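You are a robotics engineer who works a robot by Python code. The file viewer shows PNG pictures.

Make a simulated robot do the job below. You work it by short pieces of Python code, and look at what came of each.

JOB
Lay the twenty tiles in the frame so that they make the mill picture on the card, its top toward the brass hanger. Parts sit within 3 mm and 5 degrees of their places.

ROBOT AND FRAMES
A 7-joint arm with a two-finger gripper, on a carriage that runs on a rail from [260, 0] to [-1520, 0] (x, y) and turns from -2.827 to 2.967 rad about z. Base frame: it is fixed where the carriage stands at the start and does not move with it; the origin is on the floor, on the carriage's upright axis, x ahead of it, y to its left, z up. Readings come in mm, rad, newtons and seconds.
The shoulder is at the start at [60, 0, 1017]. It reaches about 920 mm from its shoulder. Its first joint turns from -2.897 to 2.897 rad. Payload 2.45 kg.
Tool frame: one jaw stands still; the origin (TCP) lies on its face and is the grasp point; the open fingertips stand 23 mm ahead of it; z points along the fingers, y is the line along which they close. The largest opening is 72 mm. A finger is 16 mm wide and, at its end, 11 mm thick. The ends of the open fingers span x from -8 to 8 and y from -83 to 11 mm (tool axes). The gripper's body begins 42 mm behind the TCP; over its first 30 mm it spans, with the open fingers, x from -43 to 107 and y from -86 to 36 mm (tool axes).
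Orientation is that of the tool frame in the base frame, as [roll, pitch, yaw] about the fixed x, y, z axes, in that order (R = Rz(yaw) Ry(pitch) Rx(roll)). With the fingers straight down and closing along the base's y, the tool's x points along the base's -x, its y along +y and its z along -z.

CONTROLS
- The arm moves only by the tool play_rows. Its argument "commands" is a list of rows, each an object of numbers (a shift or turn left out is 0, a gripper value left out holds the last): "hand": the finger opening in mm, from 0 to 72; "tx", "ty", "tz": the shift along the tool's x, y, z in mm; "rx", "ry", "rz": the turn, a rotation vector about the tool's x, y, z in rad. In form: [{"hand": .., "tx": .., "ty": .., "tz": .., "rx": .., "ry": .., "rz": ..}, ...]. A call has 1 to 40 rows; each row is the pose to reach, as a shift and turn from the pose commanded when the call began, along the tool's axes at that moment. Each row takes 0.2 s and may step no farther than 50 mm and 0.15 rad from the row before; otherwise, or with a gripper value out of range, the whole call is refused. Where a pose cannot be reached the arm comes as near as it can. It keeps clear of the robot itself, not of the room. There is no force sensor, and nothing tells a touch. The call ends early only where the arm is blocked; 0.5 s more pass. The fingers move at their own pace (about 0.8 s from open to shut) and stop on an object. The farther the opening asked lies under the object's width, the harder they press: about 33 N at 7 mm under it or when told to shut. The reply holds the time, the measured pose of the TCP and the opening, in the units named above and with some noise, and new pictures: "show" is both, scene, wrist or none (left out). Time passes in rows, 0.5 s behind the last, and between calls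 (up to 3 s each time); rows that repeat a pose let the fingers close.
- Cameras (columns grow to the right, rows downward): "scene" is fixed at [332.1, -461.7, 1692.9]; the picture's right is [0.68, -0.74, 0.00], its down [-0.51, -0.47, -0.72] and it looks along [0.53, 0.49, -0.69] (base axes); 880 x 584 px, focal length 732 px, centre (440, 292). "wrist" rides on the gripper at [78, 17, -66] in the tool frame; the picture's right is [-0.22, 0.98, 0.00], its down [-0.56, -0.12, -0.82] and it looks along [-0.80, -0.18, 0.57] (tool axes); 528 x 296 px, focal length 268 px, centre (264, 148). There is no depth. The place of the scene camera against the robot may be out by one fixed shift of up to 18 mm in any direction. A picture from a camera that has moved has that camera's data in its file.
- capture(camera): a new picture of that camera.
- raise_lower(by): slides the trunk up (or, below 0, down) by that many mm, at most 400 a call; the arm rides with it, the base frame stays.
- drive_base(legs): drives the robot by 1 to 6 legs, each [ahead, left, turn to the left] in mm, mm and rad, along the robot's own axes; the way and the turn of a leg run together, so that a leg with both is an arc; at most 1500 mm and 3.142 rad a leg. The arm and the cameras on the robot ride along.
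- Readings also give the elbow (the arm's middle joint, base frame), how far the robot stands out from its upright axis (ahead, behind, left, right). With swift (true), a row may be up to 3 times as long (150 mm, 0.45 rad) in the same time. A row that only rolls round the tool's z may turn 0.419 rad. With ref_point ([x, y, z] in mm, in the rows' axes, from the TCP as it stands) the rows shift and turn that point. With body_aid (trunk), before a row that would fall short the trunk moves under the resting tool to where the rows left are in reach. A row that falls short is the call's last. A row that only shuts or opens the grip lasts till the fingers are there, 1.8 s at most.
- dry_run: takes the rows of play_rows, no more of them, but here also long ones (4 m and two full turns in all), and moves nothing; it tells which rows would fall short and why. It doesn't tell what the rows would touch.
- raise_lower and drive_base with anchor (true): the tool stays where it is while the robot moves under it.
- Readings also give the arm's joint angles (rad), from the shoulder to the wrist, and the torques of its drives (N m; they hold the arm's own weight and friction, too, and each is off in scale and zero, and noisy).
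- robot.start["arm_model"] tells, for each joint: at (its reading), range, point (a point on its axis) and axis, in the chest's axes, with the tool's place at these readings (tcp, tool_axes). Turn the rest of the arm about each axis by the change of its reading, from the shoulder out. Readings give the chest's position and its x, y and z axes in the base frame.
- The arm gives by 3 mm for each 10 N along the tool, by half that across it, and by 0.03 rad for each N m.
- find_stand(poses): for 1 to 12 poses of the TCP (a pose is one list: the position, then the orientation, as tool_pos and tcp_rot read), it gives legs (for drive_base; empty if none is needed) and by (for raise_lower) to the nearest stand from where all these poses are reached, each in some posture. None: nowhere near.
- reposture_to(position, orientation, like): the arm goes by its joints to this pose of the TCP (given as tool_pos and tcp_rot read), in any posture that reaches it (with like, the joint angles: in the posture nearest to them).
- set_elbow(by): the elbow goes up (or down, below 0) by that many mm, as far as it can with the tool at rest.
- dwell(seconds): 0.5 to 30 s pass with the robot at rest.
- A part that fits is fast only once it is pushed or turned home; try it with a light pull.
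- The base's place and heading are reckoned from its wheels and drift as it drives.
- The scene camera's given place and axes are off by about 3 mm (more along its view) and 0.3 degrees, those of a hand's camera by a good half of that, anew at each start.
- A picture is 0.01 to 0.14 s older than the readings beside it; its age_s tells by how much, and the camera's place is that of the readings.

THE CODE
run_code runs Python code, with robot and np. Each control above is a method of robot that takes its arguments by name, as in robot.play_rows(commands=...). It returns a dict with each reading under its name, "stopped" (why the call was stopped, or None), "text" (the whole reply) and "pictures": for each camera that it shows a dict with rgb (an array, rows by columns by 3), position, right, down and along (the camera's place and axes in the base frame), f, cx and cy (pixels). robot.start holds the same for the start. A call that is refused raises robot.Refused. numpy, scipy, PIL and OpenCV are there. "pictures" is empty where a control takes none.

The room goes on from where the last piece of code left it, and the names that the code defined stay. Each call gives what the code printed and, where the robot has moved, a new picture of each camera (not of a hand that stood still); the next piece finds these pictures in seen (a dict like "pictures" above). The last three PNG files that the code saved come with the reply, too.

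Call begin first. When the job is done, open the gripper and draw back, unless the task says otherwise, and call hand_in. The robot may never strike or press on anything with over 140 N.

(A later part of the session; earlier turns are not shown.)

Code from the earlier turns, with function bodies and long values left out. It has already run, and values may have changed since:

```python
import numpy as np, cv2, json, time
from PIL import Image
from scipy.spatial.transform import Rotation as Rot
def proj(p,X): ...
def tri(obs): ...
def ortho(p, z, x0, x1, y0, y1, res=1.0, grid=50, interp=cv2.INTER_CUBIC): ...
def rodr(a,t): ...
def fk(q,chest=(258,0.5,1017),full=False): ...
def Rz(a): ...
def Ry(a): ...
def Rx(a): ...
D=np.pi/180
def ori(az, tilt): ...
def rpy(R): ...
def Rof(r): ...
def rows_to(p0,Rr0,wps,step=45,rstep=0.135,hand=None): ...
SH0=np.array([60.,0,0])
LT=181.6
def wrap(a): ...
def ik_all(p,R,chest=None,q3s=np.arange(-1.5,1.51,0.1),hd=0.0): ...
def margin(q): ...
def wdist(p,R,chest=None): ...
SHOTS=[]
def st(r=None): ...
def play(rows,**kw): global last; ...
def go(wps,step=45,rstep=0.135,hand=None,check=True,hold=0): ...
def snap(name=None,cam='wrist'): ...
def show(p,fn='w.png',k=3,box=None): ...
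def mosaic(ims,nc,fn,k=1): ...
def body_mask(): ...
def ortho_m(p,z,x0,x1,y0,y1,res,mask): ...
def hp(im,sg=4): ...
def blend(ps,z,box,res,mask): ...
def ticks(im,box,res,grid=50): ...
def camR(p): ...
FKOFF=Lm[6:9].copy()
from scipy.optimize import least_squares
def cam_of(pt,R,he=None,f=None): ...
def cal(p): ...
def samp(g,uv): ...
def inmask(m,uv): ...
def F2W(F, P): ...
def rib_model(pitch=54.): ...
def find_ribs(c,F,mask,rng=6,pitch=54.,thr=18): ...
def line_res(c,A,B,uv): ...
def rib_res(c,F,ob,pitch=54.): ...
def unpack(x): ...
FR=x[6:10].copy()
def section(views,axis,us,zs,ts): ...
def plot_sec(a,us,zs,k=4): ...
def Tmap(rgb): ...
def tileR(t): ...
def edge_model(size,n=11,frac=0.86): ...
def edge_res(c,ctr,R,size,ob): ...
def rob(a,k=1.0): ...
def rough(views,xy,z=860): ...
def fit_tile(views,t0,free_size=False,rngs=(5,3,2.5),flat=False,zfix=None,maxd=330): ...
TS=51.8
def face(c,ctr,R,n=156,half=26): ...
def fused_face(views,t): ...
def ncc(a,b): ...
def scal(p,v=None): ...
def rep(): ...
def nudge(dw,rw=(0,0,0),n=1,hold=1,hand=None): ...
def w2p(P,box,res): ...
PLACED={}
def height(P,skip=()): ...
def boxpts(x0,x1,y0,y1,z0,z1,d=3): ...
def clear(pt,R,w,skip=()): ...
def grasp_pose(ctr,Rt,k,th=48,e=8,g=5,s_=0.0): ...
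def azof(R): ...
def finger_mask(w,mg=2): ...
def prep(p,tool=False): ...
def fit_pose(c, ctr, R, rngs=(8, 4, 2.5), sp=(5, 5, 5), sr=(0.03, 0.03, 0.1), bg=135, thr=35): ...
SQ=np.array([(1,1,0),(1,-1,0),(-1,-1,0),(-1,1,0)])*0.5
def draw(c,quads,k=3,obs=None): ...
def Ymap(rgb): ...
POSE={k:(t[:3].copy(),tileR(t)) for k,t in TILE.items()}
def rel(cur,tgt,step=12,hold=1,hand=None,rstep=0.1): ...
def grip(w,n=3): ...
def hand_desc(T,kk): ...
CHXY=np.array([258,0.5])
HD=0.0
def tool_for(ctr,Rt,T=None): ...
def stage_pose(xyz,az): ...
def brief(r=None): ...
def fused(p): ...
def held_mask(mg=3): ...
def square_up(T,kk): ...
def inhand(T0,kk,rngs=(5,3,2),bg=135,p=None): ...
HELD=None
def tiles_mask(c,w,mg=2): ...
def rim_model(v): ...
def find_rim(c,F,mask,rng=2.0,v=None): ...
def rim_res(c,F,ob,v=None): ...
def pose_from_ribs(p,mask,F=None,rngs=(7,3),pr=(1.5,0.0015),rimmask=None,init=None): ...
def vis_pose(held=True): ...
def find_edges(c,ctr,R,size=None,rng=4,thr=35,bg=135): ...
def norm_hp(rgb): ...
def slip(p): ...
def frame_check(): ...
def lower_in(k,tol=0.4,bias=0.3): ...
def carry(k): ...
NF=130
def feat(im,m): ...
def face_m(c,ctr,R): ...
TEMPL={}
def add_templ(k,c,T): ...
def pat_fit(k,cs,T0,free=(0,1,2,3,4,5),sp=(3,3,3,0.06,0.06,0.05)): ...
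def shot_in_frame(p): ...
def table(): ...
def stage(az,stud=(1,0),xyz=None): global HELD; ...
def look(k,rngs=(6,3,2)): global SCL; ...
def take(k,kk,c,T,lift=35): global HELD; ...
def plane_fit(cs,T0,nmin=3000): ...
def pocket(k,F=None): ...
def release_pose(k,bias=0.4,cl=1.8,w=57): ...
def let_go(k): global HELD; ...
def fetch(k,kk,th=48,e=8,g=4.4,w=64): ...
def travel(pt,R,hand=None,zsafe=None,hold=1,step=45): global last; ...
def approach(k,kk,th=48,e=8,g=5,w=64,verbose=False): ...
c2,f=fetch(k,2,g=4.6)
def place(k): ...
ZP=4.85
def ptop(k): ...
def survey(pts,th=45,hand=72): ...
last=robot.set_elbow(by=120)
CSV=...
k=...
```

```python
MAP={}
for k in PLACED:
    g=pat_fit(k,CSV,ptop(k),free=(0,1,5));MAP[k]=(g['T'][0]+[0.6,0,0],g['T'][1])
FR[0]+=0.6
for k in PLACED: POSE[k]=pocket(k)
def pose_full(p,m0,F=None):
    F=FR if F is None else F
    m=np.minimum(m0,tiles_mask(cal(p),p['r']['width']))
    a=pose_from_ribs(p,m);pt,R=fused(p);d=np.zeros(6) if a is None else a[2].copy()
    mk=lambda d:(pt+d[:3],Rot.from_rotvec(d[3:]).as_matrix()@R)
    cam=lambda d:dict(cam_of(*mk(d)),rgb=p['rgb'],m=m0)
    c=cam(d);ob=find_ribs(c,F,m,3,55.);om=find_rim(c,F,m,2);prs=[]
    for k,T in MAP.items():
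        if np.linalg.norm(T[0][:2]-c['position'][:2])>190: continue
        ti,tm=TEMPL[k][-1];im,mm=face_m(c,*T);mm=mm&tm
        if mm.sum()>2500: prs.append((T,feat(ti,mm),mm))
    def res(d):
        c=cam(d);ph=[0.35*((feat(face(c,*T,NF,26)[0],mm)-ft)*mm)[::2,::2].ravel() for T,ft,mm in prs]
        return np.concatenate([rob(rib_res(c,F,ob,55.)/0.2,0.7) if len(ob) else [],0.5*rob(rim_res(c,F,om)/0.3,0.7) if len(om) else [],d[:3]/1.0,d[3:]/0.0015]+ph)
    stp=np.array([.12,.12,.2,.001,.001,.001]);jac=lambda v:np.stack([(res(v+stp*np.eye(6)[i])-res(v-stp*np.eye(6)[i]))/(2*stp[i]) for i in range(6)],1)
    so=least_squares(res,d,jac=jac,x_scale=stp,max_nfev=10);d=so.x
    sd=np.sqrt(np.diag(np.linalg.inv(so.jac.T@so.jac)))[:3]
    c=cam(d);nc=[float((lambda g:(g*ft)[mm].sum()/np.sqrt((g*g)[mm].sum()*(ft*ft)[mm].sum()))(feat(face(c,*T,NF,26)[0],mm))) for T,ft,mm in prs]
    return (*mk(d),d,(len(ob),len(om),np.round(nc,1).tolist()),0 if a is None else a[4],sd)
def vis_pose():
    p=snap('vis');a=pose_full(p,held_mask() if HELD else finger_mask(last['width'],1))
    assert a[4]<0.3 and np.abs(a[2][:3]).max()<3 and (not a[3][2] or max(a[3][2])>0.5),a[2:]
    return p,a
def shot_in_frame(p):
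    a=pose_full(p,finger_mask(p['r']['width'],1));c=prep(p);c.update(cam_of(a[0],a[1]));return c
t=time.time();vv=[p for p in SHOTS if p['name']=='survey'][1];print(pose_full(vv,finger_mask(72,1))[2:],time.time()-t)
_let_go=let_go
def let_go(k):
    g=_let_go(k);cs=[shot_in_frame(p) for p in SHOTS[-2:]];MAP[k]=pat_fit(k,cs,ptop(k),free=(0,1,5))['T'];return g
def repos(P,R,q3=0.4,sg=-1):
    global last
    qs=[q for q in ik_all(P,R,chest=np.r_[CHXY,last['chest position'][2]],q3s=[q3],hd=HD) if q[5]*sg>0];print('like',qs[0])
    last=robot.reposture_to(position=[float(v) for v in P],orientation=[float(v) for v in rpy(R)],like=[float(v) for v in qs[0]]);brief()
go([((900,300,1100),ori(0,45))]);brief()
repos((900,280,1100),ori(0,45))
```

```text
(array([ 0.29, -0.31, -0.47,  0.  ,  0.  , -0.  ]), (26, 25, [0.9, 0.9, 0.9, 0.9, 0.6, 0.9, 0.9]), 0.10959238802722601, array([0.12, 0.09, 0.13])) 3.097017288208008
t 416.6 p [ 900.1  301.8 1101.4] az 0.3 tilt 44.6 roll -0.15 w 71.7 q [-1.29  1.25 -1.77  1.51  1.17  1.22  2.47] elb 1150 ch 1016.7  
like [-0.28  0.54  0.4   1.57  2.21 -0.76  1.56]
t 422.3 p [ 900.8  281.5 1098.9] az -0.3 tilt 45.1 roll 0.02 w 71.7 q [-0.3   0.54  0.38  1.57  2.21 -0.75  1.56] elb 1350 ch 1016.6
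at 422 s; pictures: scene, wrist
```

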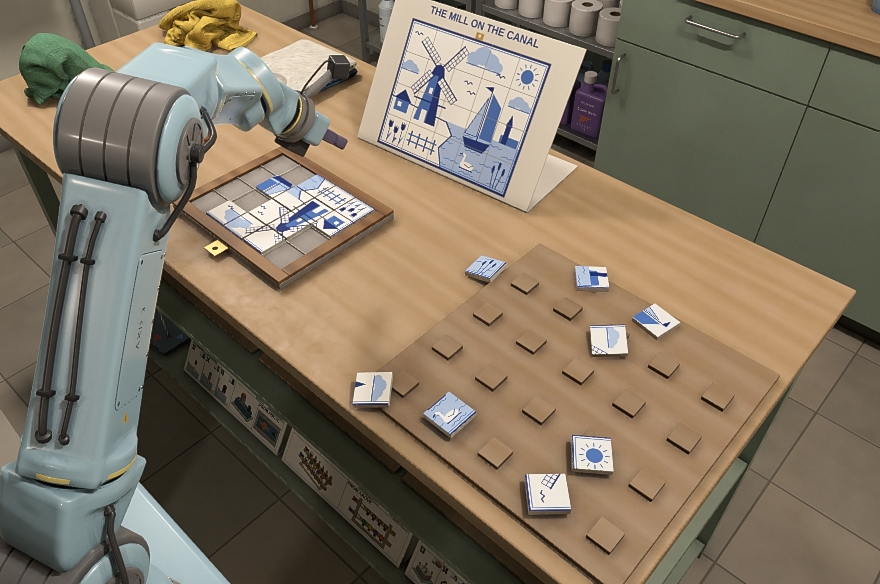

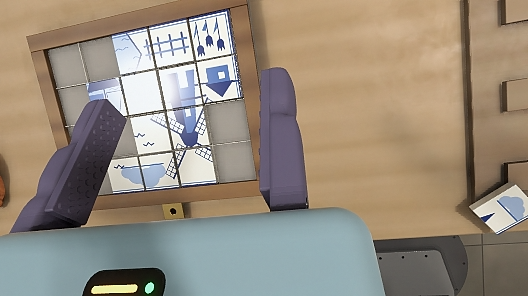

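```python
go([((950,0,980),ori(0,45))])
k=(1,0);fetch(k,1,th=42,g=4.3);stage(-60);fetch(k,2,g=4.2);place(k)
k=(0,0);fetch(k,2,g=4.2);place(k)
```

```text
fetch (1, 0) az 38 clear [2.5, 12.4] wd 659
t 426.6 p [1035.9 -181.   909.5] az 37.7 tilt 51.7 roll 6.88 w 63.6 q [0.69 1.12 0.58 1.18 0.43 0.58 1.28] elb 1165 ch 1017.2  
  look [1044.49 -146.92  865.65] [-0.01  0.36  1.66] [ 0.1 -0.  -0.1] [ 7 21 21 16] 0.11 clear [3.5, 15.4]
  err 0 [-0.06  0.19 -0.02] [0.35 0.19 0.14] [ 8 21 21 18] 0.09
  held (1, 0) w 50.7 50.7 e 7.95 side 25.81 g 4.29/4.31 th 41.37 yaw -0.04 [ 8 21  8 17] 0.10 | free e 7.98 side 25.79 g 4.23/4.37 th 41.45 yaw -0.09 0.08 | before e 8.11 side 26.76 g 4.31/4.68 th 41.92 yaw -0.06
stage (1, 0) az -60 clear [11.6, 41.0]
t 434.7 p [845.8  26.  901.8] az -60.2 tilt 41.1 roll -0.20 w 50.7 q [ 0.17  0.8   0.62  1.92  2.03 -1.31  2.83] elb 1277 ch 1017.1  
  above [1.26 0.47 2.15] slip [ 0.02 -0.08] 0.98
fetch (1, 0) az 30 clear [11.7, 22.5] wd 446
t 441.4 p [873.5  -8.6 913.1] az 29.9 tilt 47.4 roll -0.29 w 64.3 q [ 0.85  0.92  0.96  2.06  0.55 -0.24  1.8 ] elb 1245 ch 1017.0  
  look [877.46  26.19 865.7 ] [-0.07 -0.05 -0.2 ] [0. 0. 0.] [17  3 20 20] 0.09 clear [11.6, 22.4]
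  err 1 [-0.27  0.45  0.31] [-0.5  -0.06  0.02] [18  8 20 19] 0.11
  held (1, 0) w 50.6 50.6 e 8.04 side 25.80 g 3.71/3.63 th 47.00 yaw -0.13 [15  5 20  6] 0.18 | free e 8.08 side 25.50 g 3.63/3.95 th 46.93 yaw -0.27 0.18 | before e 7.92 side 26.75 g 4.46/4.04 th 48.20 yaw -0.02
  frame in scene: 216 rim points agree
carry (1, 0) az -0.7 wd 546
t 449.0 p [872.2 340.8 901. ] az -0.5 tilt 46.8 roll 0.14 w 50.6 q [-0.19  0.98  0.78  1.7   1.53 -1.16  2.36] elb 1218 ch 1016.8  
  release height 5.4 clear [1.8, 25.5]
  dz 4.5 it 2 err [ 0.19 -0.57  0.12] [0.08 0.02 0.27] pts (0, 9, [0.9, 0.9, 0.9, 0.9, 0.9, 1.0, 0.9]) sd [0.1  0.08 0.13] vis-read [ 0.13 -0.18 -1.2 ] slip [ 0.01 -0.04] 0.92
  dz 0.0 it 6 err [-0.46 -0.12  0.26] [ 0.19 -0.07  0.15] pts (0, 12, [0.9, 0.9, 0.9, 0.9, 0.9, 0.9]) sd [0.11 0.07 0.15] vis-read [-0.25  0.53 -0.43] slip [ 0.02 -0.03] 0.91
  opened to 56.7
  SEAT (1, 0) [ 0.12 -0.76 -0.95] [ 0.22  1.28 -0.05] 0.83
fetch (0, 0) az -46 clear [11.7, 32.3] wd 358
t 460.7 p [ 738.7 -238.7  913.4] az -45.9 tilt 48.1 roll -0.02 w 64.3 q [ 0.87  0.63  0.58  2.36  1.   -0.97  2.85] elb 1326 ch 1017.1  
  look [ 773.96 -233.74  866.22] [0.03 1.22 0.32] [0. 0. 0.] [16  0 21 21] 0.17 clear [11.8, 32.7]
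  err 0 [ 0.04  0.15 -0.28] [ 0.01  0.13 -0.07] [18  2 20 20] 0.15
  held (0, 0) w 50.8 50.8 e 8.13 side 25.91 g 3.47/3.39 th 47.94 yaw 0.03 [15  1 18  8] 0.29 | free e 7.65 side 26.32 g 4.83/2.55 th 47.30 yaw 0.67 0.18 | before e 7.88 side 26.49 g 3.90/3.82 th 48.10 yaw 0.07
  frame in scene: 184 rim points agree
carry (0, 0) az -0.5 wd 502
t 468.9 p [819.3 342.5 903. ] az -0.9 tilt 47.8 roll 0.22 w 50.8 q [-0.22  0.93  0.79  1.85  1.53 -1.26  2.55] elb 1236 ch 1016.7  
  release height 5.2 clear [1.8, 45.0]
  dz 4.5 it 4 err [-0.78  0.6  -0.61] [ 0.   -0.25 -0.15] pts (0, 25, [1.0, 1.0, 0.9, 0.7, 0.6]) sd [0.12 0.1  0.17] vis-read [ 0.3   0.49 -0.13] slip [-0.11  0.  ] 0.81
  dz 0.0 it 1 err [-0.26 -0.13  0.42] [-0.03 -0.27 -0.19] pts (0, 23, [1.0, 1.0, 0.7, 0.8, 0.3]) sd [0.11 0.1  0.16] vis-read [-0.05 -0.29 -0.25] slip [-0.1 -0. ] 0.80
  opened to 57.0
  SEAT (0, 0) [ 0.48 -0.57 -0.32] [-0.01  0.19  0.28] 0.97
at 475 s; pictures: scene, wrist, seat10.png, seat00.png
```

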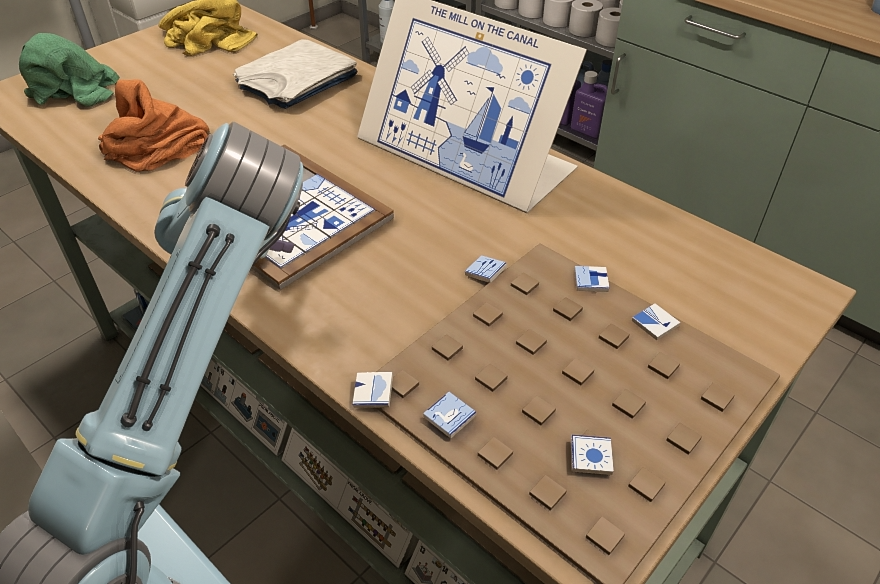

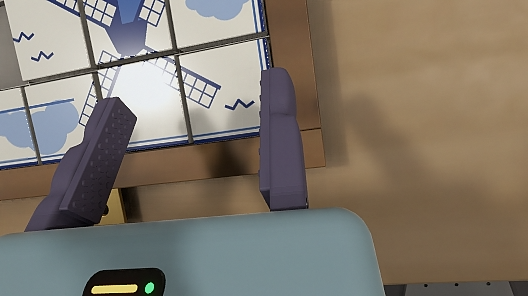

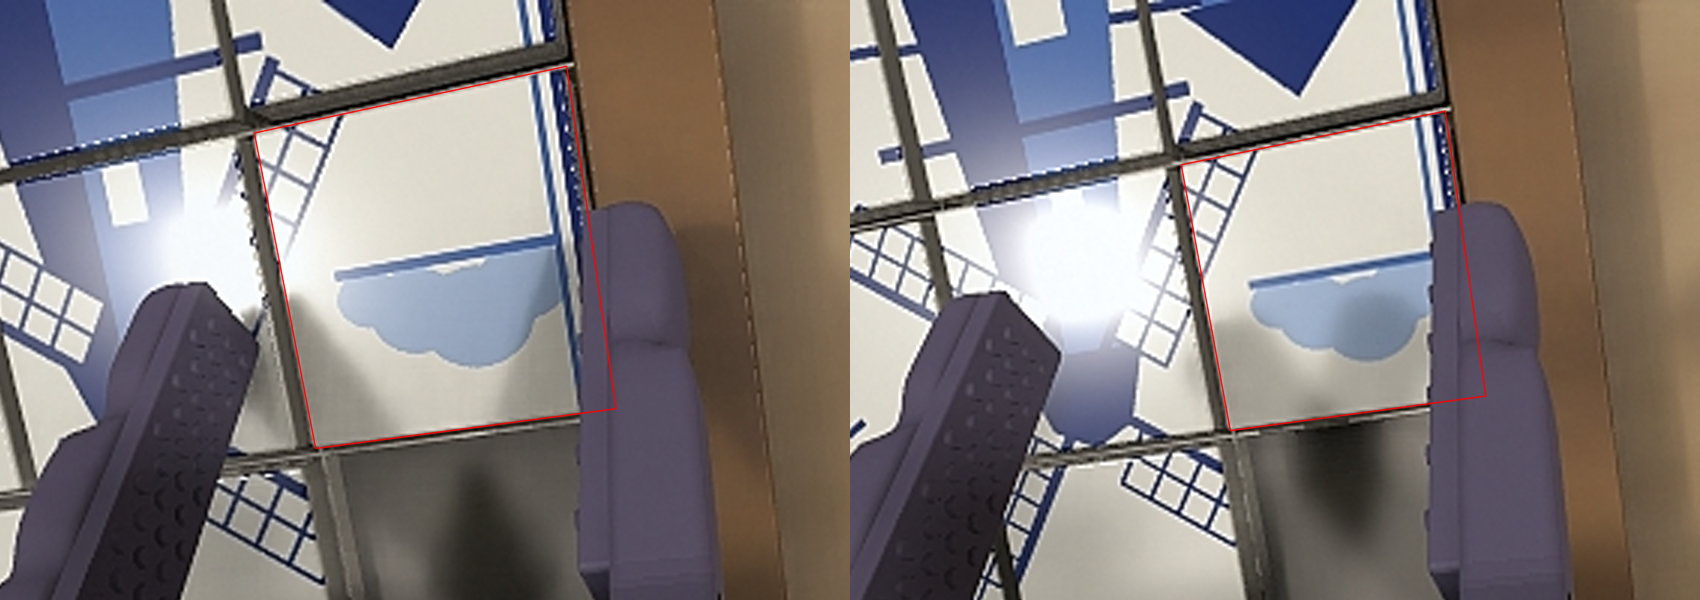

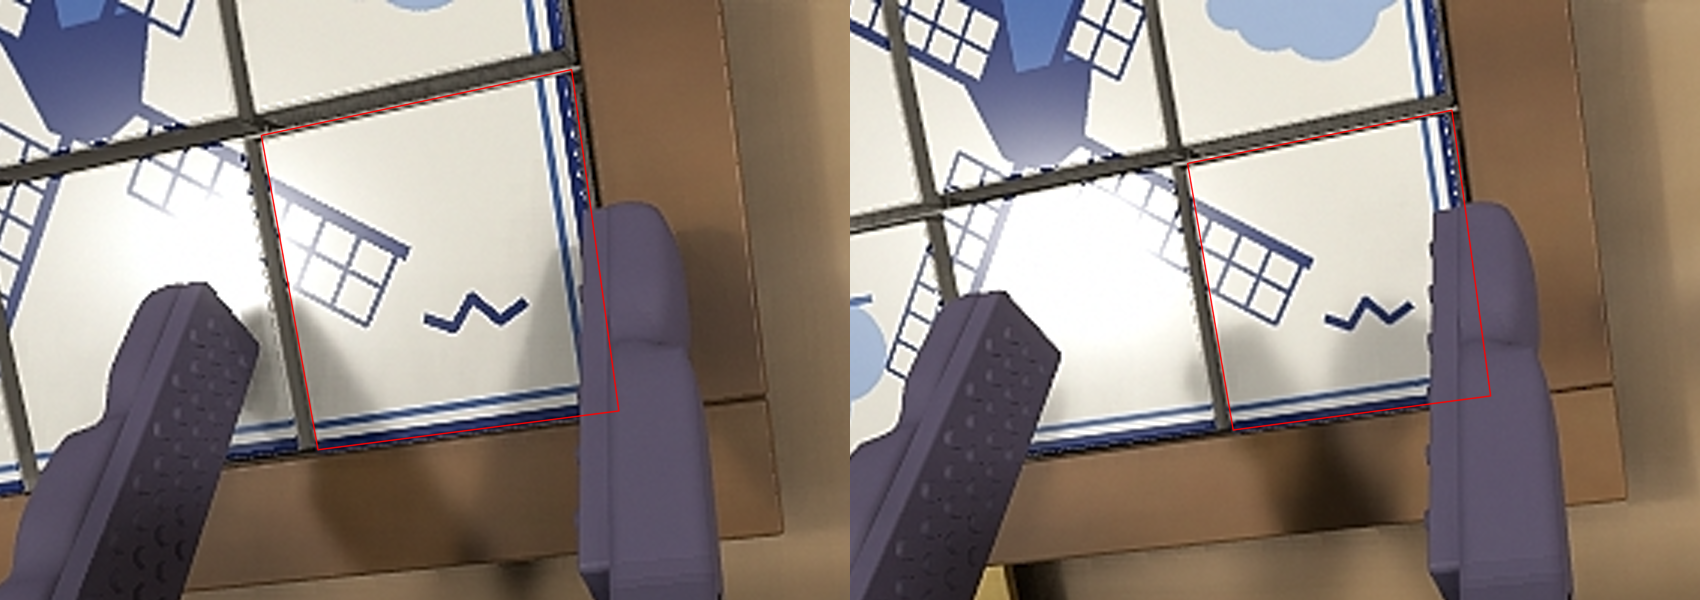

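```python
k=(1,3);fetch(k,1,th=46,e=8);stage(-60,(1,2))
k=(2,4);fetch(k,0,th=50,e=10);stage(90,(2,1))
def wdist(p,R,chest=None):
    ch=np.r_[CHXY,1017] if chest is None else np.asarray(chest,float)
    return np.linalg.norm(np.asarray(p,float)-R[:,2]*LT-ch-Rz(HD)@SH0)
k=(3,4)
for th in (53,55,57):
  for e in (16,19):
    for roll in (3,5,7):
        ctr,Rt=pocket(k);Rt=Rx(roll*D)@Rt
        pt,R=grasp_pose(ctr,Rt,2,th,e,4.5);cl=clear(pt,R,57);pt=pt+[0,0,1.0-cl[0]];W=pt-R[:,2]*LT
        print(th,e,roll,'up %.1f'%(1-cl[0]),clear(pt,R,57),'reach %.1f'%(np.hypot(W[0]-259.5,W[1]-0.5)-60),'Wz %.0f'%W[2],'dir %.1f'%np.degrees(np.arctan2(W[1],W[0]-259.5)))
```

```text
fetch (1, 3) az -11 clear [3.5, 18.9] wd 689
t 478.8 p [1111.8 -197.7  907.5] az -11.0 tilt 46.0 roll 0.06 w 64.0 q [ 0.57  1.27  0.88  0.93  1.93 -0.61  0.81] elb 1112 ch 1017.0  
  look [1136.02 -175.53  857.51] [ 0.07  0.05 -0.39] [0. 0. 0.] [ 6 21 20 16] 0.16 clear [3.3, 18.8]
  err 1 [-0.34  0.72 -0.36] [ 0.1  -0.04 -0.19] [ 8 21 19 18] 0.11
  held (1, 3) w 50.8 50.8 e 7.48 side 25.77 g 3.93/3.92 th 45.53 yaw -0.19 [ 8 21  9  9] 0.14 | free e 7.66 side 25.74 g 3.64/4.02 th 45.90 yaw -0.44 0.07 | before e 7.53 side 27.04 g 4.05/4.14 th 45.98 yaw 0.19
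stage (1, 3) az -60 clear [12.0, 20.1]
t 486.0 p [ 845.8 -141.9  899.9] az -60.1 tilt 45.6 roll -0.26 w 50.8 q [ 0.38  0.74  0.43  2.    1.68 -1.05  2.74] elb 1292 ch 1017.2  
  above [-0.19  0.22  1.12] slip [0.04 0.06] 0.98
fetch (2, 4) az -50 clear [3.5, 13.7] wd 710
t 491.8 p [1114.7  -47.1  905.8] az -50.3 tilt 50.1 roll 0.24 w 63.5 q [ 0.07  1.28  0.53  0.72  1.99 -1.23  1.93] elb 1102 ch 1017.8  
  look [1149.96  -46.93  857.19] [ 0.31 -0.47 -0.71] [-0. -0.  0.] [21 21 16  6] 0.13 clear [3.2, 13.4]
  err 0 [ 0.34 -0.51  0.39] [ 0.21 -0.01  0.12] [21 21 18  9] 0.14
  held (2, 4) w 50.7 50.7 e 10.62 side 25.90 g 4.56/4.53 th 49.49 yaw -0.08 [21  9 18  9] 0.15 | free e 10.61 side 25.90 g 4.64/4.48 th 49.49 yaw -0.08 0.12 | before e 10.56 side 26.42 g 4.76/4.88 th 50.15 yaw -0.12
stage (2, 4) az 90 clear [11.3, 16.3]
  elbow low [677.2, -195.4, 988.9]
  -> [677.2, -195.4, 988.9]
t 501.7 p [999.7 -84.8 902.1] az 90.0 tilt 49.1 roll 0.02 w 50.7 q [ 0.59  1.6   1.82  0.64  2.86 -1.99 -0.8 ] elb 989 ch 994.1  
  above [ 0.05 -0.36  0.61] slip [ 0.09 -0.  ] 0.98
53 16 3 up 3.1 [1.0, 14.0] reach 737.7 Wz 989 dir 44.2
53 16 5 up 4.4 [1.0, 13.1] reach 734.7 Wz 990 dir 44.0
53 16 7 up 5.7 [1.0, 12.3] reach 731.8 Wz 990 dir 43.8
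53 19 3 up 3.1 [1.0, 14.0] reach 735.6 Wz 989 dir 44.4
53 19 5 up 4.4 [1.0, 13.1] reach 732.6 Wz 990 dir 44.2
53 19 7 up 5.7 [1.0, 12.3] reach 729.6 Wz 990 dir 44.0
55 16 3 up 3.1 [1.0, 11.3] reach 734.8 Wz 984 dir 44.5
55 16 5 up 4.4 [1.0, 10.4] reach 731.9 Wz 984 dir 44.3
55 16 7 up 5.7 [1.0, 9.6] reach 729.1 Wz 984 dir 44.1
55 19 3 up 3.1 [1.0, 11.3] reach 732.6 Wz 984 dir 44.6
55 19 5 up 4.4 [1.0, 10.4] reach 729.8 Wz 984 dir 44.4
55 19 7 up 5.7 [1.0, 9.6] reach 726.9 Wz 984 dir 44.2
57 16 3 up 3.1 [1.0, 8.6] reach 732.0 Wz 978 dir 44.7
57 16 5 up 4.4 [1.0, 7.7] reach 729.3 Wz 978 dir 44.5
57 16 7 up 5.7 [1.0, 6.9] reach 726.6 Wz 978 dir 44.3
57 19 3 up 3.1 [1.0, 8.6] reach 729.9 Wz 978 dir 44.9
57 19 5 up 4.4 [1.0, 7.7] reach 727.1 Wz 978 dir 44.7
57 19 7 up 5.7 [1.0, 6.9] reach 724.4 Wz 978 dir 44.5
at 505 s; pictures: scene, wrist
```

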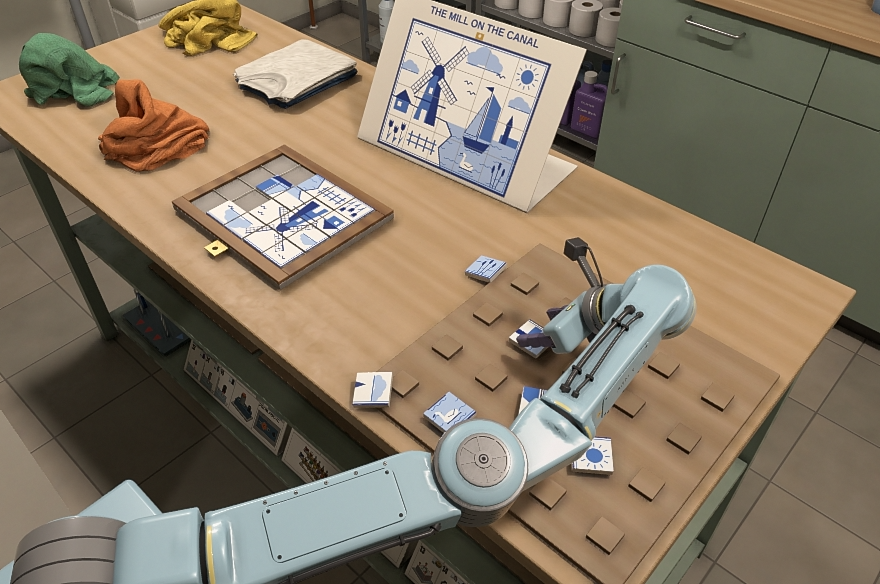

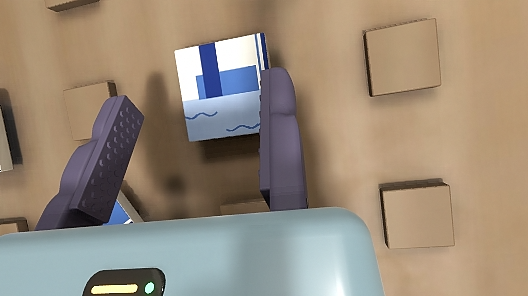

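```python
p0,R=st()
go([(p0+[-20,10,60],R),((900,0,1060),ori(30,45)),((900,50,1080),ori(5,45))]);brief()
repos((900,60,1080),ori(5,45),q3=0.5)
k=(3,4)
for g_,w_ in [(4.5,58),(4,58),(3.7,57.5)]:
    pt,R=grasp_pose(*POSE[k],0,44,6,g_,3);print(g_,w_,clear(pt,R,w_,skip=(k,)))
travel(pt+POSE[k][1][:,2]*30,R,hand=58);brief()
c,f,T=look(k);print(f['c'],f['d'][:3],f['d'][3:]/D,f['n'],f['e'])
for g_,w_ in [(4.5,58),(4,58),(3.7,57.5)]:
    pt,R=grasp_pose(*POSE[k],0,44,6,g_,3);print(g_,w_,clear(pt,R,w_,skip=(k,)))
Image.fromarray(draw(c,[(*T,TS,(255,0,0))],3,f['ob'])).save('w.png')
```

```text
t 508.5 p [ 899.9   49.6 1079.2] az 5.1 tilt 45.4 roll -0.10 w 61.5 q [ 0.83  0.98  1.65  1.85  1.79 -1.24  1.5 ] elb 1215 ch 986.1  
like [ 0.28  0.36  0.5   1.84  2.4  -0.31  0.82]
t 511.7 p [ 900.6   60.7 1081.1] az 4.9 tilt 45.0 roll 0.02 w 61.5 q [ 0.3   0.36  0.53  1.83  2.38 -0.32  0.85] elb 1351 ch 986.3  
4.5 58 [0.7, 26.1]
4 58 [1.2, 26.6]
3.7 57.5 [1.6, 26.9]
t 513.9 p [1042.3   80.2  905.3] az 7.6 tilt 41.3 roll 10.15 w 57.6 q [-0.04  0.88  0.18  1.41  2.06 -0.31  1.03] elb 1217 ch 986.6  
[1053.77  101.43  852.61] [-0.64 -0.26  0.19] [0.72 0.57 0.23] [21 21  8  0] 0.17790050835264226
4.5 58 [1.4, 27.8]
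4 58 [1.9, 28.3]
3.7 57.5 [2.3, 28.6]
at 514 s; pictures: scene, wrist, w.png
```

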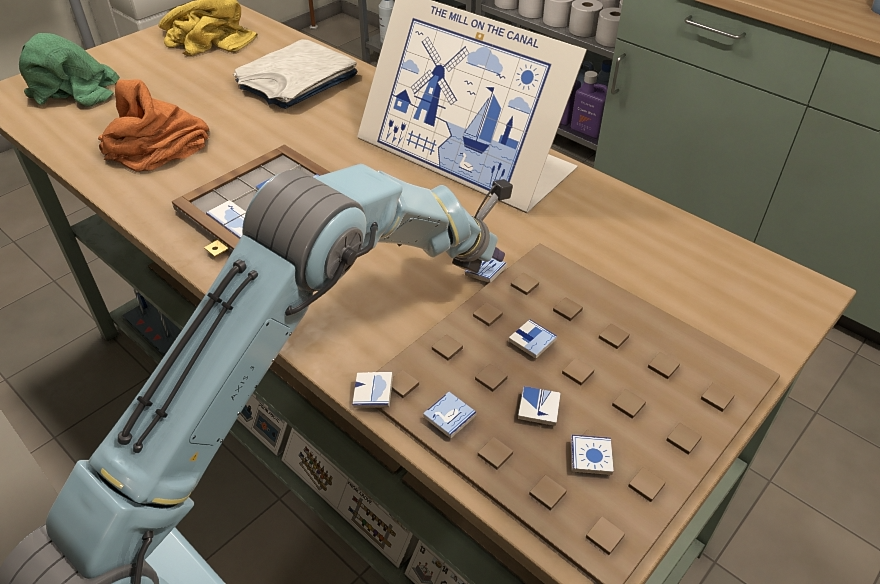

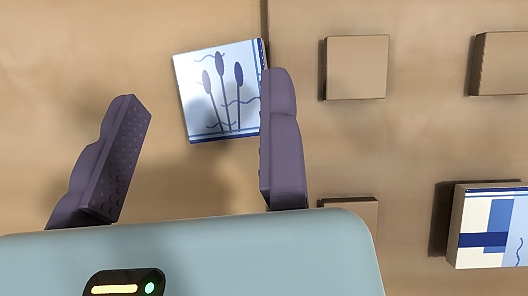

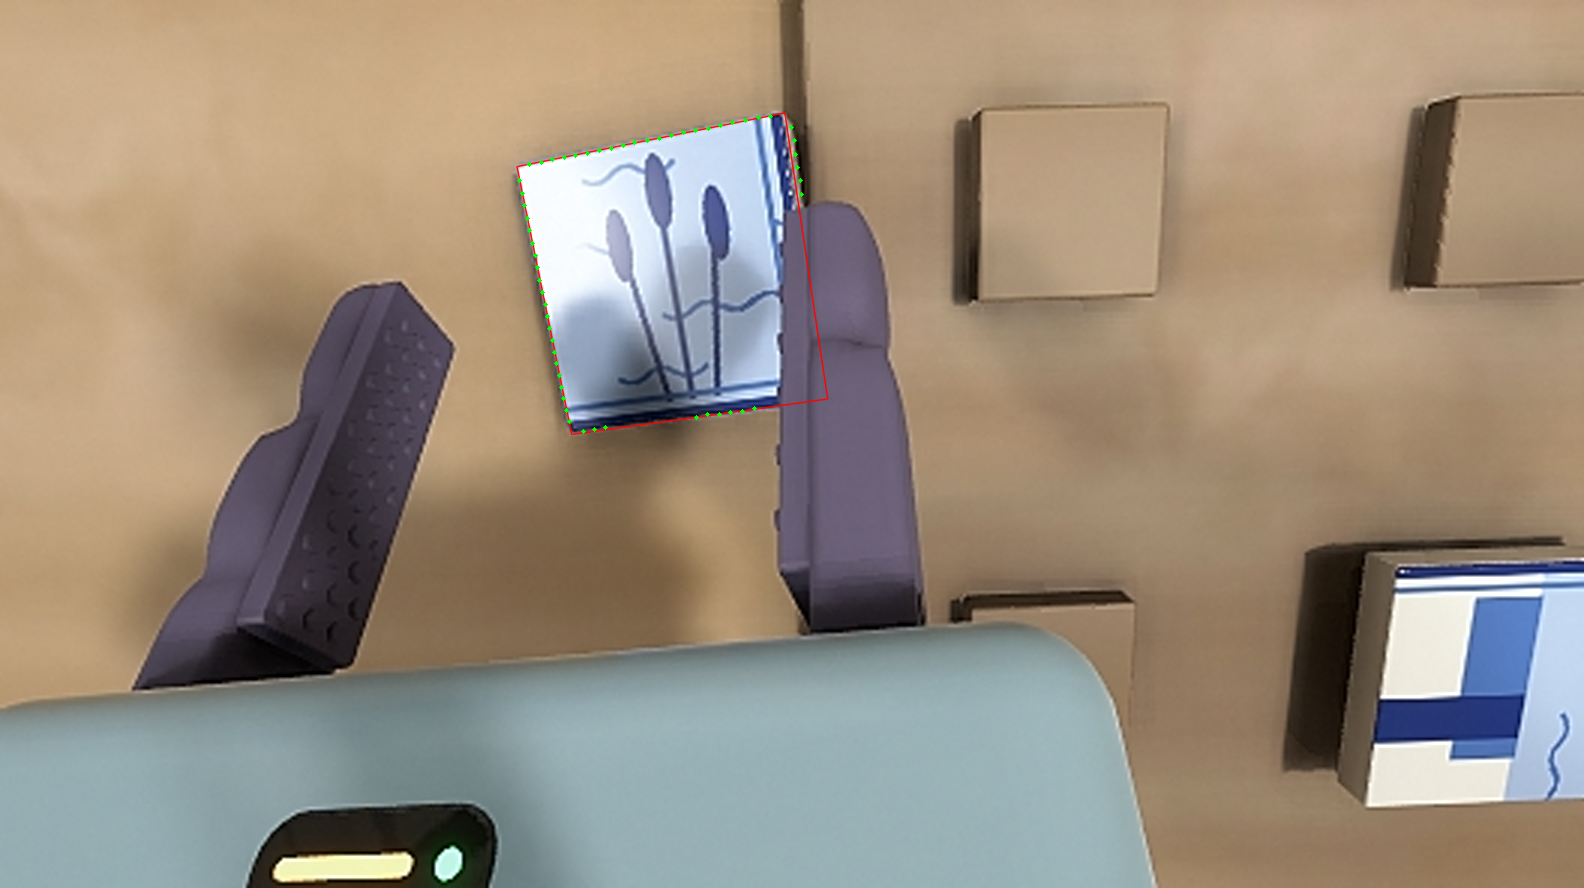

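```python
k=(3,4);c,T=approach(k,0,44,6,4.1,58);take(k,0,c,T);stage(30);fetch(k,3,th=45,e=5);stage(25)
go([((850,120,1000),ori(0,45))]);brief()
last=robot.drive_base(legs=[[4,0,0],[0,0,0.775]],anchor=True);print(last['text'])
```

```text
look [1053.82  101.2   852.93] [ 0.   -0.31  0.37] [0.8 0.6 0.3] [21 21  8  0] 0.14 clear [2.7, 28.7]
  err 0 [0.19 0.05 0.23] [ 0.18 -0.11 -0.29] [21 17 10  7] 0.33
  held (3, 4) w 51.0 51.0 e 7.22 side 25.89 g 2.00/1.88 th 44.43 yaw -0.27 [13 10  9  0] 0.54 | free e 7.04 side 25.85 g 3.94/1.47 th 43.93 yaw -0.15 0.30 | before e 6.22 side 26.41 g 4.36/4.52 th 43.90 yaw 0.30
stage (3, 4) az 30 clear [13.9, 31.5]
t 520.2 p [874.7  -5.7 903.3] az 29.7 tilt 44.6 roll 0.11 w 51.0 q [0.44 0.64 0.38 2.04 1.9  0.33 0.43] elb 1293 ch 986.2  
  above [ 0.85 -0.8   1.74] slip [ 0.03 -0.  ] 0.86
fetch (3, 4) az -61 clear [11.5, 36.2] wd 484
t 526.9 p [841.3  28.1 916.2] az -61.3 tilt 44.7 roll 0.15 w 63.8 q [-0.86  0.8  -0.83  1.92  2.81 -0.53  1.88] elb 1251 ch 986.4  
  look [875.59  25.44 865.93] [-0.76  0.11  0.03] [-0.   0.  -0.1] [21 17  5 21] 0.09 clear [11.5, 36.3]
  err 0 [-0.18  0.78 -0.12] [-0.2  -0.29 -0.46] [21 18  6 21] 0.10
  held (3, 4) w 50.9 50.9 e 4.52 side 25.83 g 4.37/4.37 th 44.31 yaw -0.00 [ 8 17  6 21] 0.07 | free e 4.51 side 25.86 g 4.38/4.32 th 44.29 yaw 0.02 0.07 | before e 4.35 side 26.59 g 4.34/4.49 th 44.68 yaw 0.46
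stage (3, 4) az 25 clear [11.5, 18.2]
t 534.6 p [875.1  -3.8 900.5] az 25.0 tilt 44.4 roll 0.07 w 50.9 q [-0.56  0.85 -0.98  2.06  1.66  1.19  0.71] elb 1237 ch 985.4  
  above [0.06 0.15 1.38] slip [ 0.02 -0.04] 0.97
t 539.2 p [848.5 117.9 998.5] az -0.2 tilt 45.3 roll -0.39 w 61.5 q [-1.16  0.72 -1.25  2.07  1.66  0.54  1.71] elb 1283 ch 986.5  
clock: 546.4
tool_pos: [849.6, 115.6, 999.0]
tcp_rot: [-3.13, -0.79, -0.007]
width: 61.5
joint angles: [-0.288, 0.773, -1.295, 2.054, 1.646, 0.7, 1.597]
joint torques: [-0.01, -13.35, -8.97, -8.44, 0.62, 0.14, 0.21]
elbow: [475.3, 277.9, 1269.6]
trunk travel left (down, up): [-469.0, 121.0]
robot x, y, heading: [259.0, 1.7, 0.772]
stands out: [571.0, 1510.0, 1472.0, 369.0]
chest position: [256.5, -0.1, 986.8]
chest axes: [[0.7171, 0.697, 0.0], [-0.697, 0.7171, 0.0], [0.0, 0.0, 1.0]]
at 546 s; pictures: scene, wrist
```

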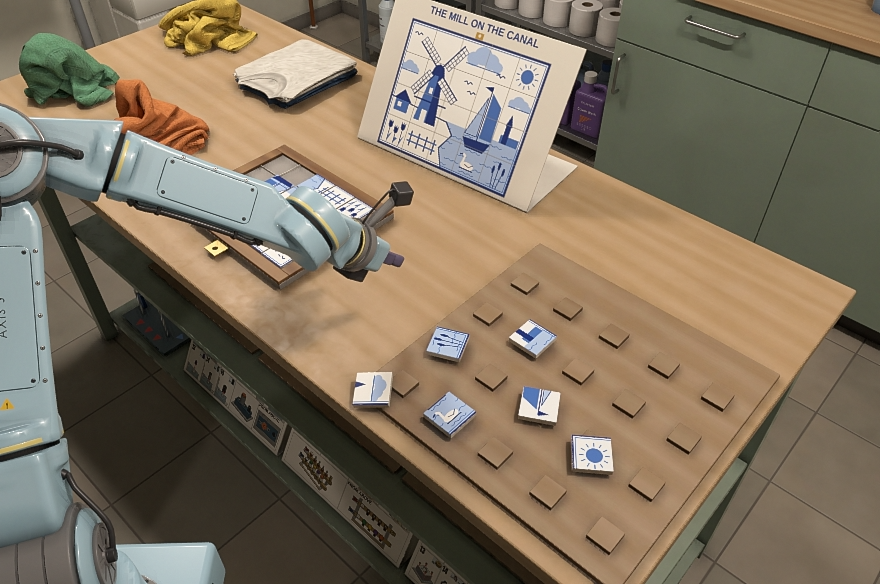

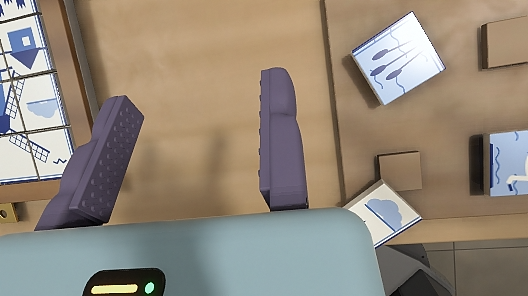

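```python
HD=np.arctan2(0.697,0.7171)
go([((880,280,1080),ori(0,45))]);repos((880,300,1080),ori(0,45),q3=0.3)
def survey(pts,th=45,hand=72):
    cs=[]
    for P in pts:
        try: go([(P,ori(0,th))],hold=1,hand=hand)
        except RuntimeError as e: print(P,e);continue
        p=snap('survey');a=pose_from_ribs(p,tiles_mask(cal(p),p['r']['width']),rngs=(9,4,3),pr=(4,0.003));c=prep(p);c.update(cam_of(a[0],a[1]));c['sd']=a[5];c['d']=a[2];cs.append(c)
        pf,Rf=fk(last['joint angles'],chest=(0,0,0));pf=Rz(HD)@pf+np.r_[CHXY,last['chest position'][2]]+FKOFF
        print(P,a[2][:3],a[2][3:]*1000,a[3],a[5],'read-fk',np.array(last['tool_pos'])-pf,last['chest position'])
    return cs
CS2=survey([(880,450,975),(950,440,975),(950,510,960),(870,530,960)])
k=(3,4);ctr,Rt=pocket(k);pt,R=grasp_pose(ctr,Rx(5*D)@Rt,2,57,19,4.5);pt=pt+[0,0,4.4];print(wdist(pt,R,np.r_[CHXY,986]))
p0,R0_=st();print(robot.dry_run(commands=rows_to(p0,R0_,[(pt+[-30,-30,50],R),(pt+[0,0,20],R),(pt,R)]))['text'])
```

```text
like [ 0.46  0.48  0.3   1.61  2.28 -0.69  1.46]
t 552.3 p [ 879.2  299.6 1079.4] az 0.1 tilt 44.9 roll -0.02 w 61.5 q [ 0.44  0.48  0.27  1.61  2.3  -0.67  1.44] elb 1327 ch 986.8  
(880, 450, 975) [ 0.1   0.16 -0.28] [-0.66 -0.12 -1.16] (26, 56) [0.3  0.27 0.14] read-fk [-0.12  0.04 -1.58] [256.5, -0.1, 986.8]
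(950, 440, 975) [ 0.16  0.15 -0.1 ] [-0.86 -1.97 -2.65] (21, 77) [0.31 0.26 0.14] read-fk [ 0.63 -2.1   1.05] [256.6, -0.1, 986.8]
(950, 510, 960) [ 0.2   0.1  -0.35] [-0.61  0.22 -1.35] (29, 55) [0.33 0.22 0.37] read-fk [0.6  0.49 0.46] [256.6, -0.0, 986.8]
(870, 530, 960) [ 0.67  0.05 -0.81] [-0.34  0.52 -0.46] (24, 55) [0.31 0.2  0.26] read-fk [-1.56  0.66  0.37] [256.5, -0.1, 986.8]
728.2553412238235
every row is in reach
at 558 s; pictures: scene, wrist
```

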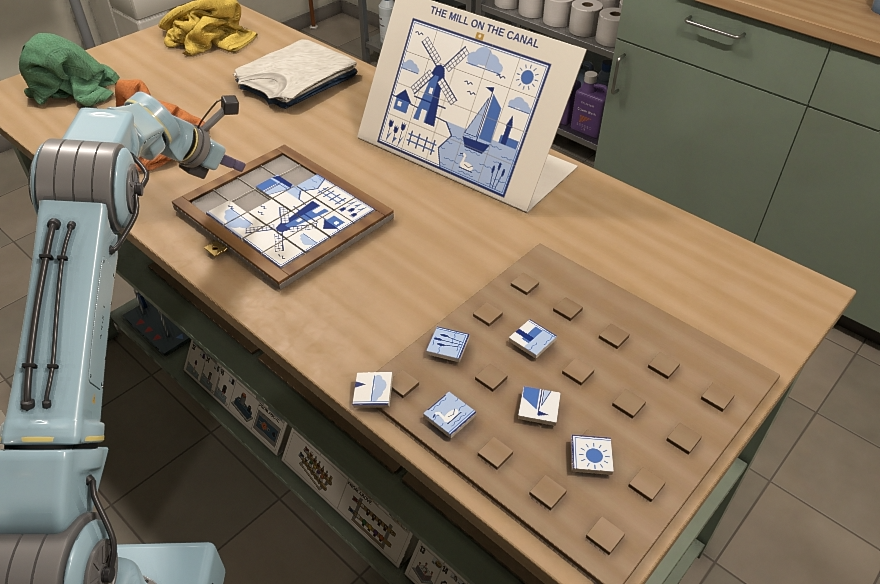

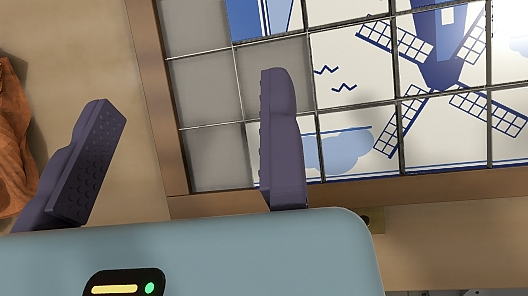

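```python
k=(3,4);go([((850,250,990),ori(-20,50))])
c2,f=fetch(k,2,th=57,e=19,g=4.8)
Image.fromarray(draw(c2,[(*HELD['T'],TS,(255,0,0))],3,f['ob'])).save('w.png')
ROLL={(3,4):5.0}
def release_pose(k,bias=0.4,cl=1.8,w=57):
    ctr,Rt=pocket(k);ro=ROLL.get(k,0);pt,R=tool_for(ctr+[0.1,0,0],Rx(ro*D)@Rt);pt=pt+np.array([R[0,1],R[1,1],0])*(bias+4*np.sin(ro*D))
    left=(k[0],k[1]+1) in PLACED or (k[1]==4 and not ro)
    c0=min(clear(pt,R,w)[0],clear(pt,R,51.5)[0]);up=max(0.5,(cl if left else 1.2)-c0)
    return pt+[0,0,up],R,up
pt,R,up=release_pose(k,0.5);print(pt,up,clear(pt,R,57),wdist(pt,R,np.r_[CHXY,986]))
B=(SQ*TS+[0,0,-8])@(R@HELD['T'][1]).T+pt+R@HELD['T'][0];print((B-pocket(k)[0]+[0,0,8])@Rz(FR[3]))
frame_check();travel(pt+[0,0,22],R);brief()
p,a=vis_pose();print(a[2:],a[0]-pt,slip(p))
```

```text
fetch (3, 4) az -65 clear [11.1, 29.6] wd 493
t 561.6 p [834.1  44.4 909.3] az -65.7 tilt 57.5 roll -0.17 w 63.6 q [ 0.21  0.75 -0.37  1.89  2.19 -0.94  2.69] elb 1257 ch 986.4  
  look [876.26  25.52 865.46] [-0.1   0.18 -0.44] [0.  0.  0.2] [18  8 18 21] 0.15 clear [10.9, 29.4]
  err 3 [ 0.2   0.46 -0.3 ] [ 0.08 -0.04 -0.38] [19 13 14 21] 0.19
  held (3, 4) w 50.8 50.8 e 18.94 side 25.92 g 4.60/4.60 th 57.23 yaw 0.09 [18 12 13 13] 0.15 | free e 18.90 side 26.06 g 4.51/4.42 th 57.14 yaw 0.25 0.12 | before e 18.65 side 26.69 g 4.48/4.54 th 57.06 yaw 0.38
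[971.9  559.95 879.67] 4.7 [1.2, 7.6] 727.2950966588471
[[-25.81 -25.95   2.49]
 [-25.8   25.65   7.01]
 [ 26.    25.66   6.97]
 [ 25.99 -25.95   2.45]]
  frame in scene: 153 rim points agree
  elbow low [594.5, 321.4, 1034.0]
  -> [594.4, 317.1, 1034.5]
t 571.3 p [974.2 558.  901.5] az -0.8 tilt 57.0 roll -4.85 w 50.8 q [ 0.03  1.36  0.19  0.44  2.21 -0.92  1.65] elb 1034 ch 986.4  
(array([ 0.72,  0.33, -0.15, -0.  , -0.  , -0.  ]), (6, 18, [0.9, 0.9, 1.0, 1.0]), 0.034770075027930857, array([0.07, 0.07, 0.11])) [ 2.77 -2.13 21.58] (array([0.01, 0.09]), np.float64(0.9369012117385864))
at 571 s; pictures: scene, wrist, w.png
```

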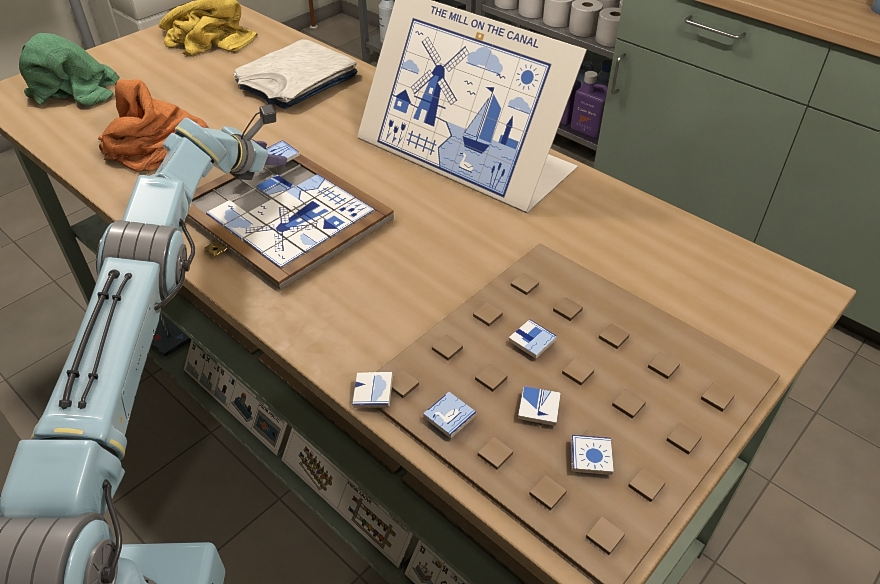

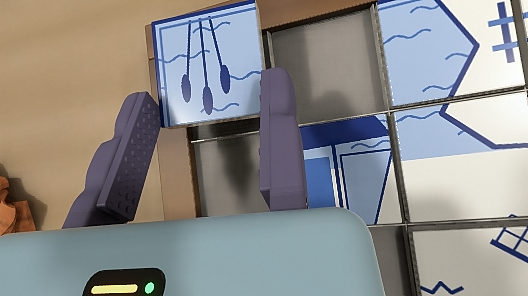

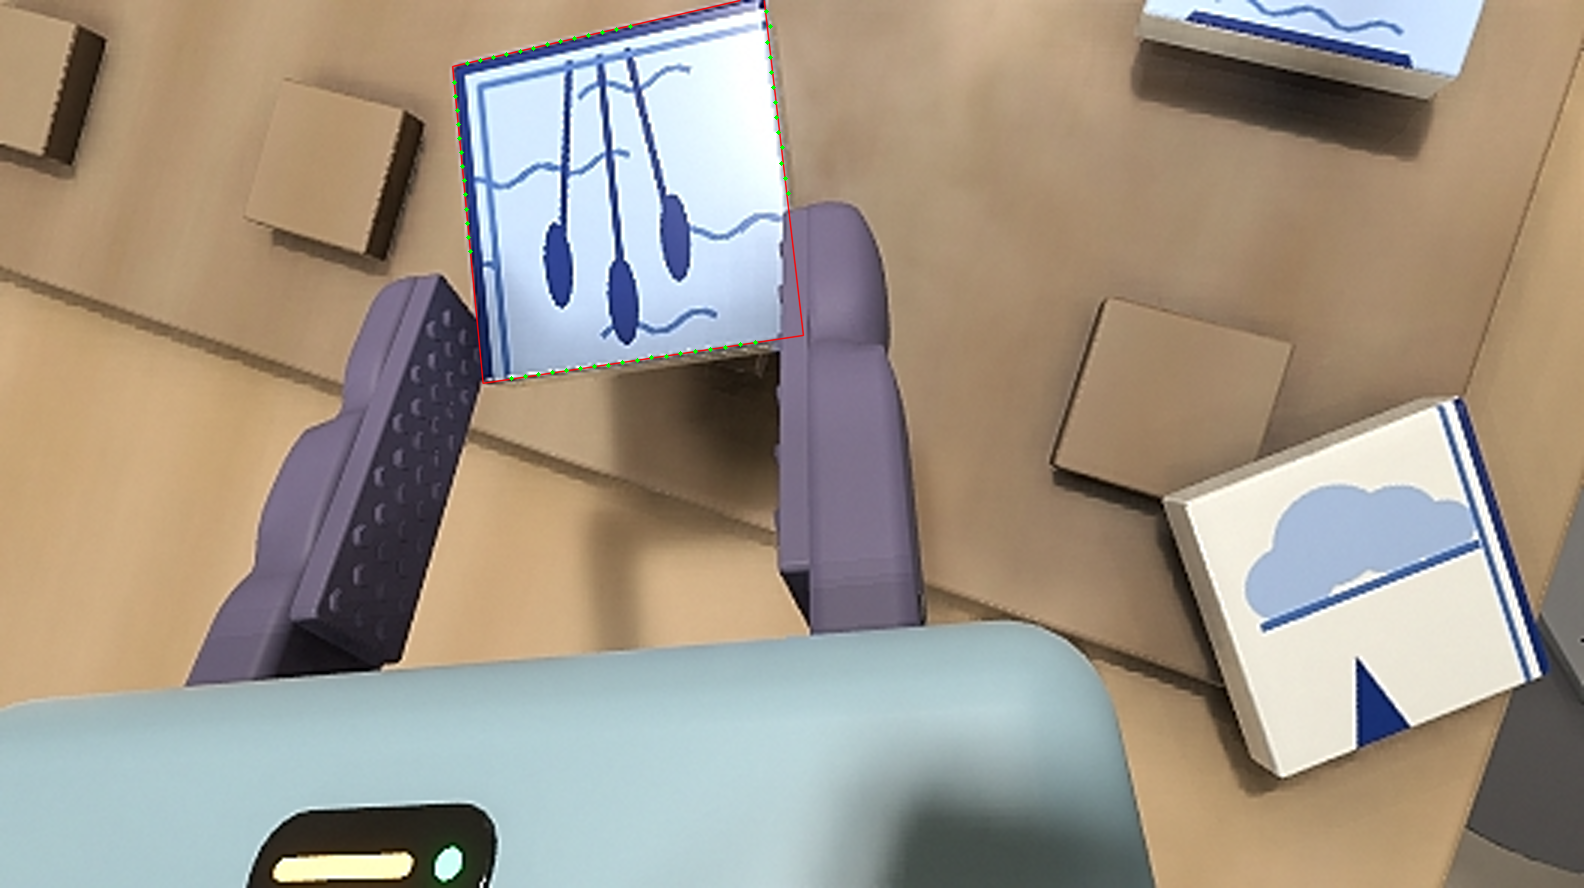

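```python
k=(3,4);p,a,d,w=lower_in(k,bias=0.55,tol=0.4);brief()
assert np.abs(d).max()<0.7
g=let_go(k);brief()
```

```text
release height 4.7 clear [1.2, 7.6]
  dz 4.5 it 1 err [ 0.08 -0.54 -0.14] [ 0.33  0.01 -0.11] pts (0, 10, [0.9, 0.9, 0.5, 1.0]) sd [0.07 0.06 0.11] vis-read [ 0.46  0.04 -0.19] slip [0.01 0.08] 0.93
  dz 0.0 it 1 err [-0.01 -0.38 -0.28] [-0.43 -0.03 -0.04] pts (0, 10, [0.9, 0.9, 0.1, 1.0]) sd [0.08 0.06 0.11] vis-read [0.58 0.43 0.51] slip [0.01 0.08] 0.94
t 573.1 p [970.9 560.2 879. ] az -0.3 tilt 56.8 roll -5.55 w 50.8 q [ 0.03  1.37  0.17  0.49  2.17 -0.87  1.71] elb 1034 ch 986.4  
  opened to 56.9
  SEAT (3, 4) [ 0.35 -0.87  0.46] [ 0.03 -1.12  0.23] 0.74
t 576.5 p [970.4 560.6 904.4] az -0.3 tilt 56.8 roll -5.55 w 66.0 q [ 0.04  1.33  0.19  0.49  2.19 -0.9   1.68] elb 1044 ch 986.4
at 577 s; pictures: scene, wrist, seat34.png
```

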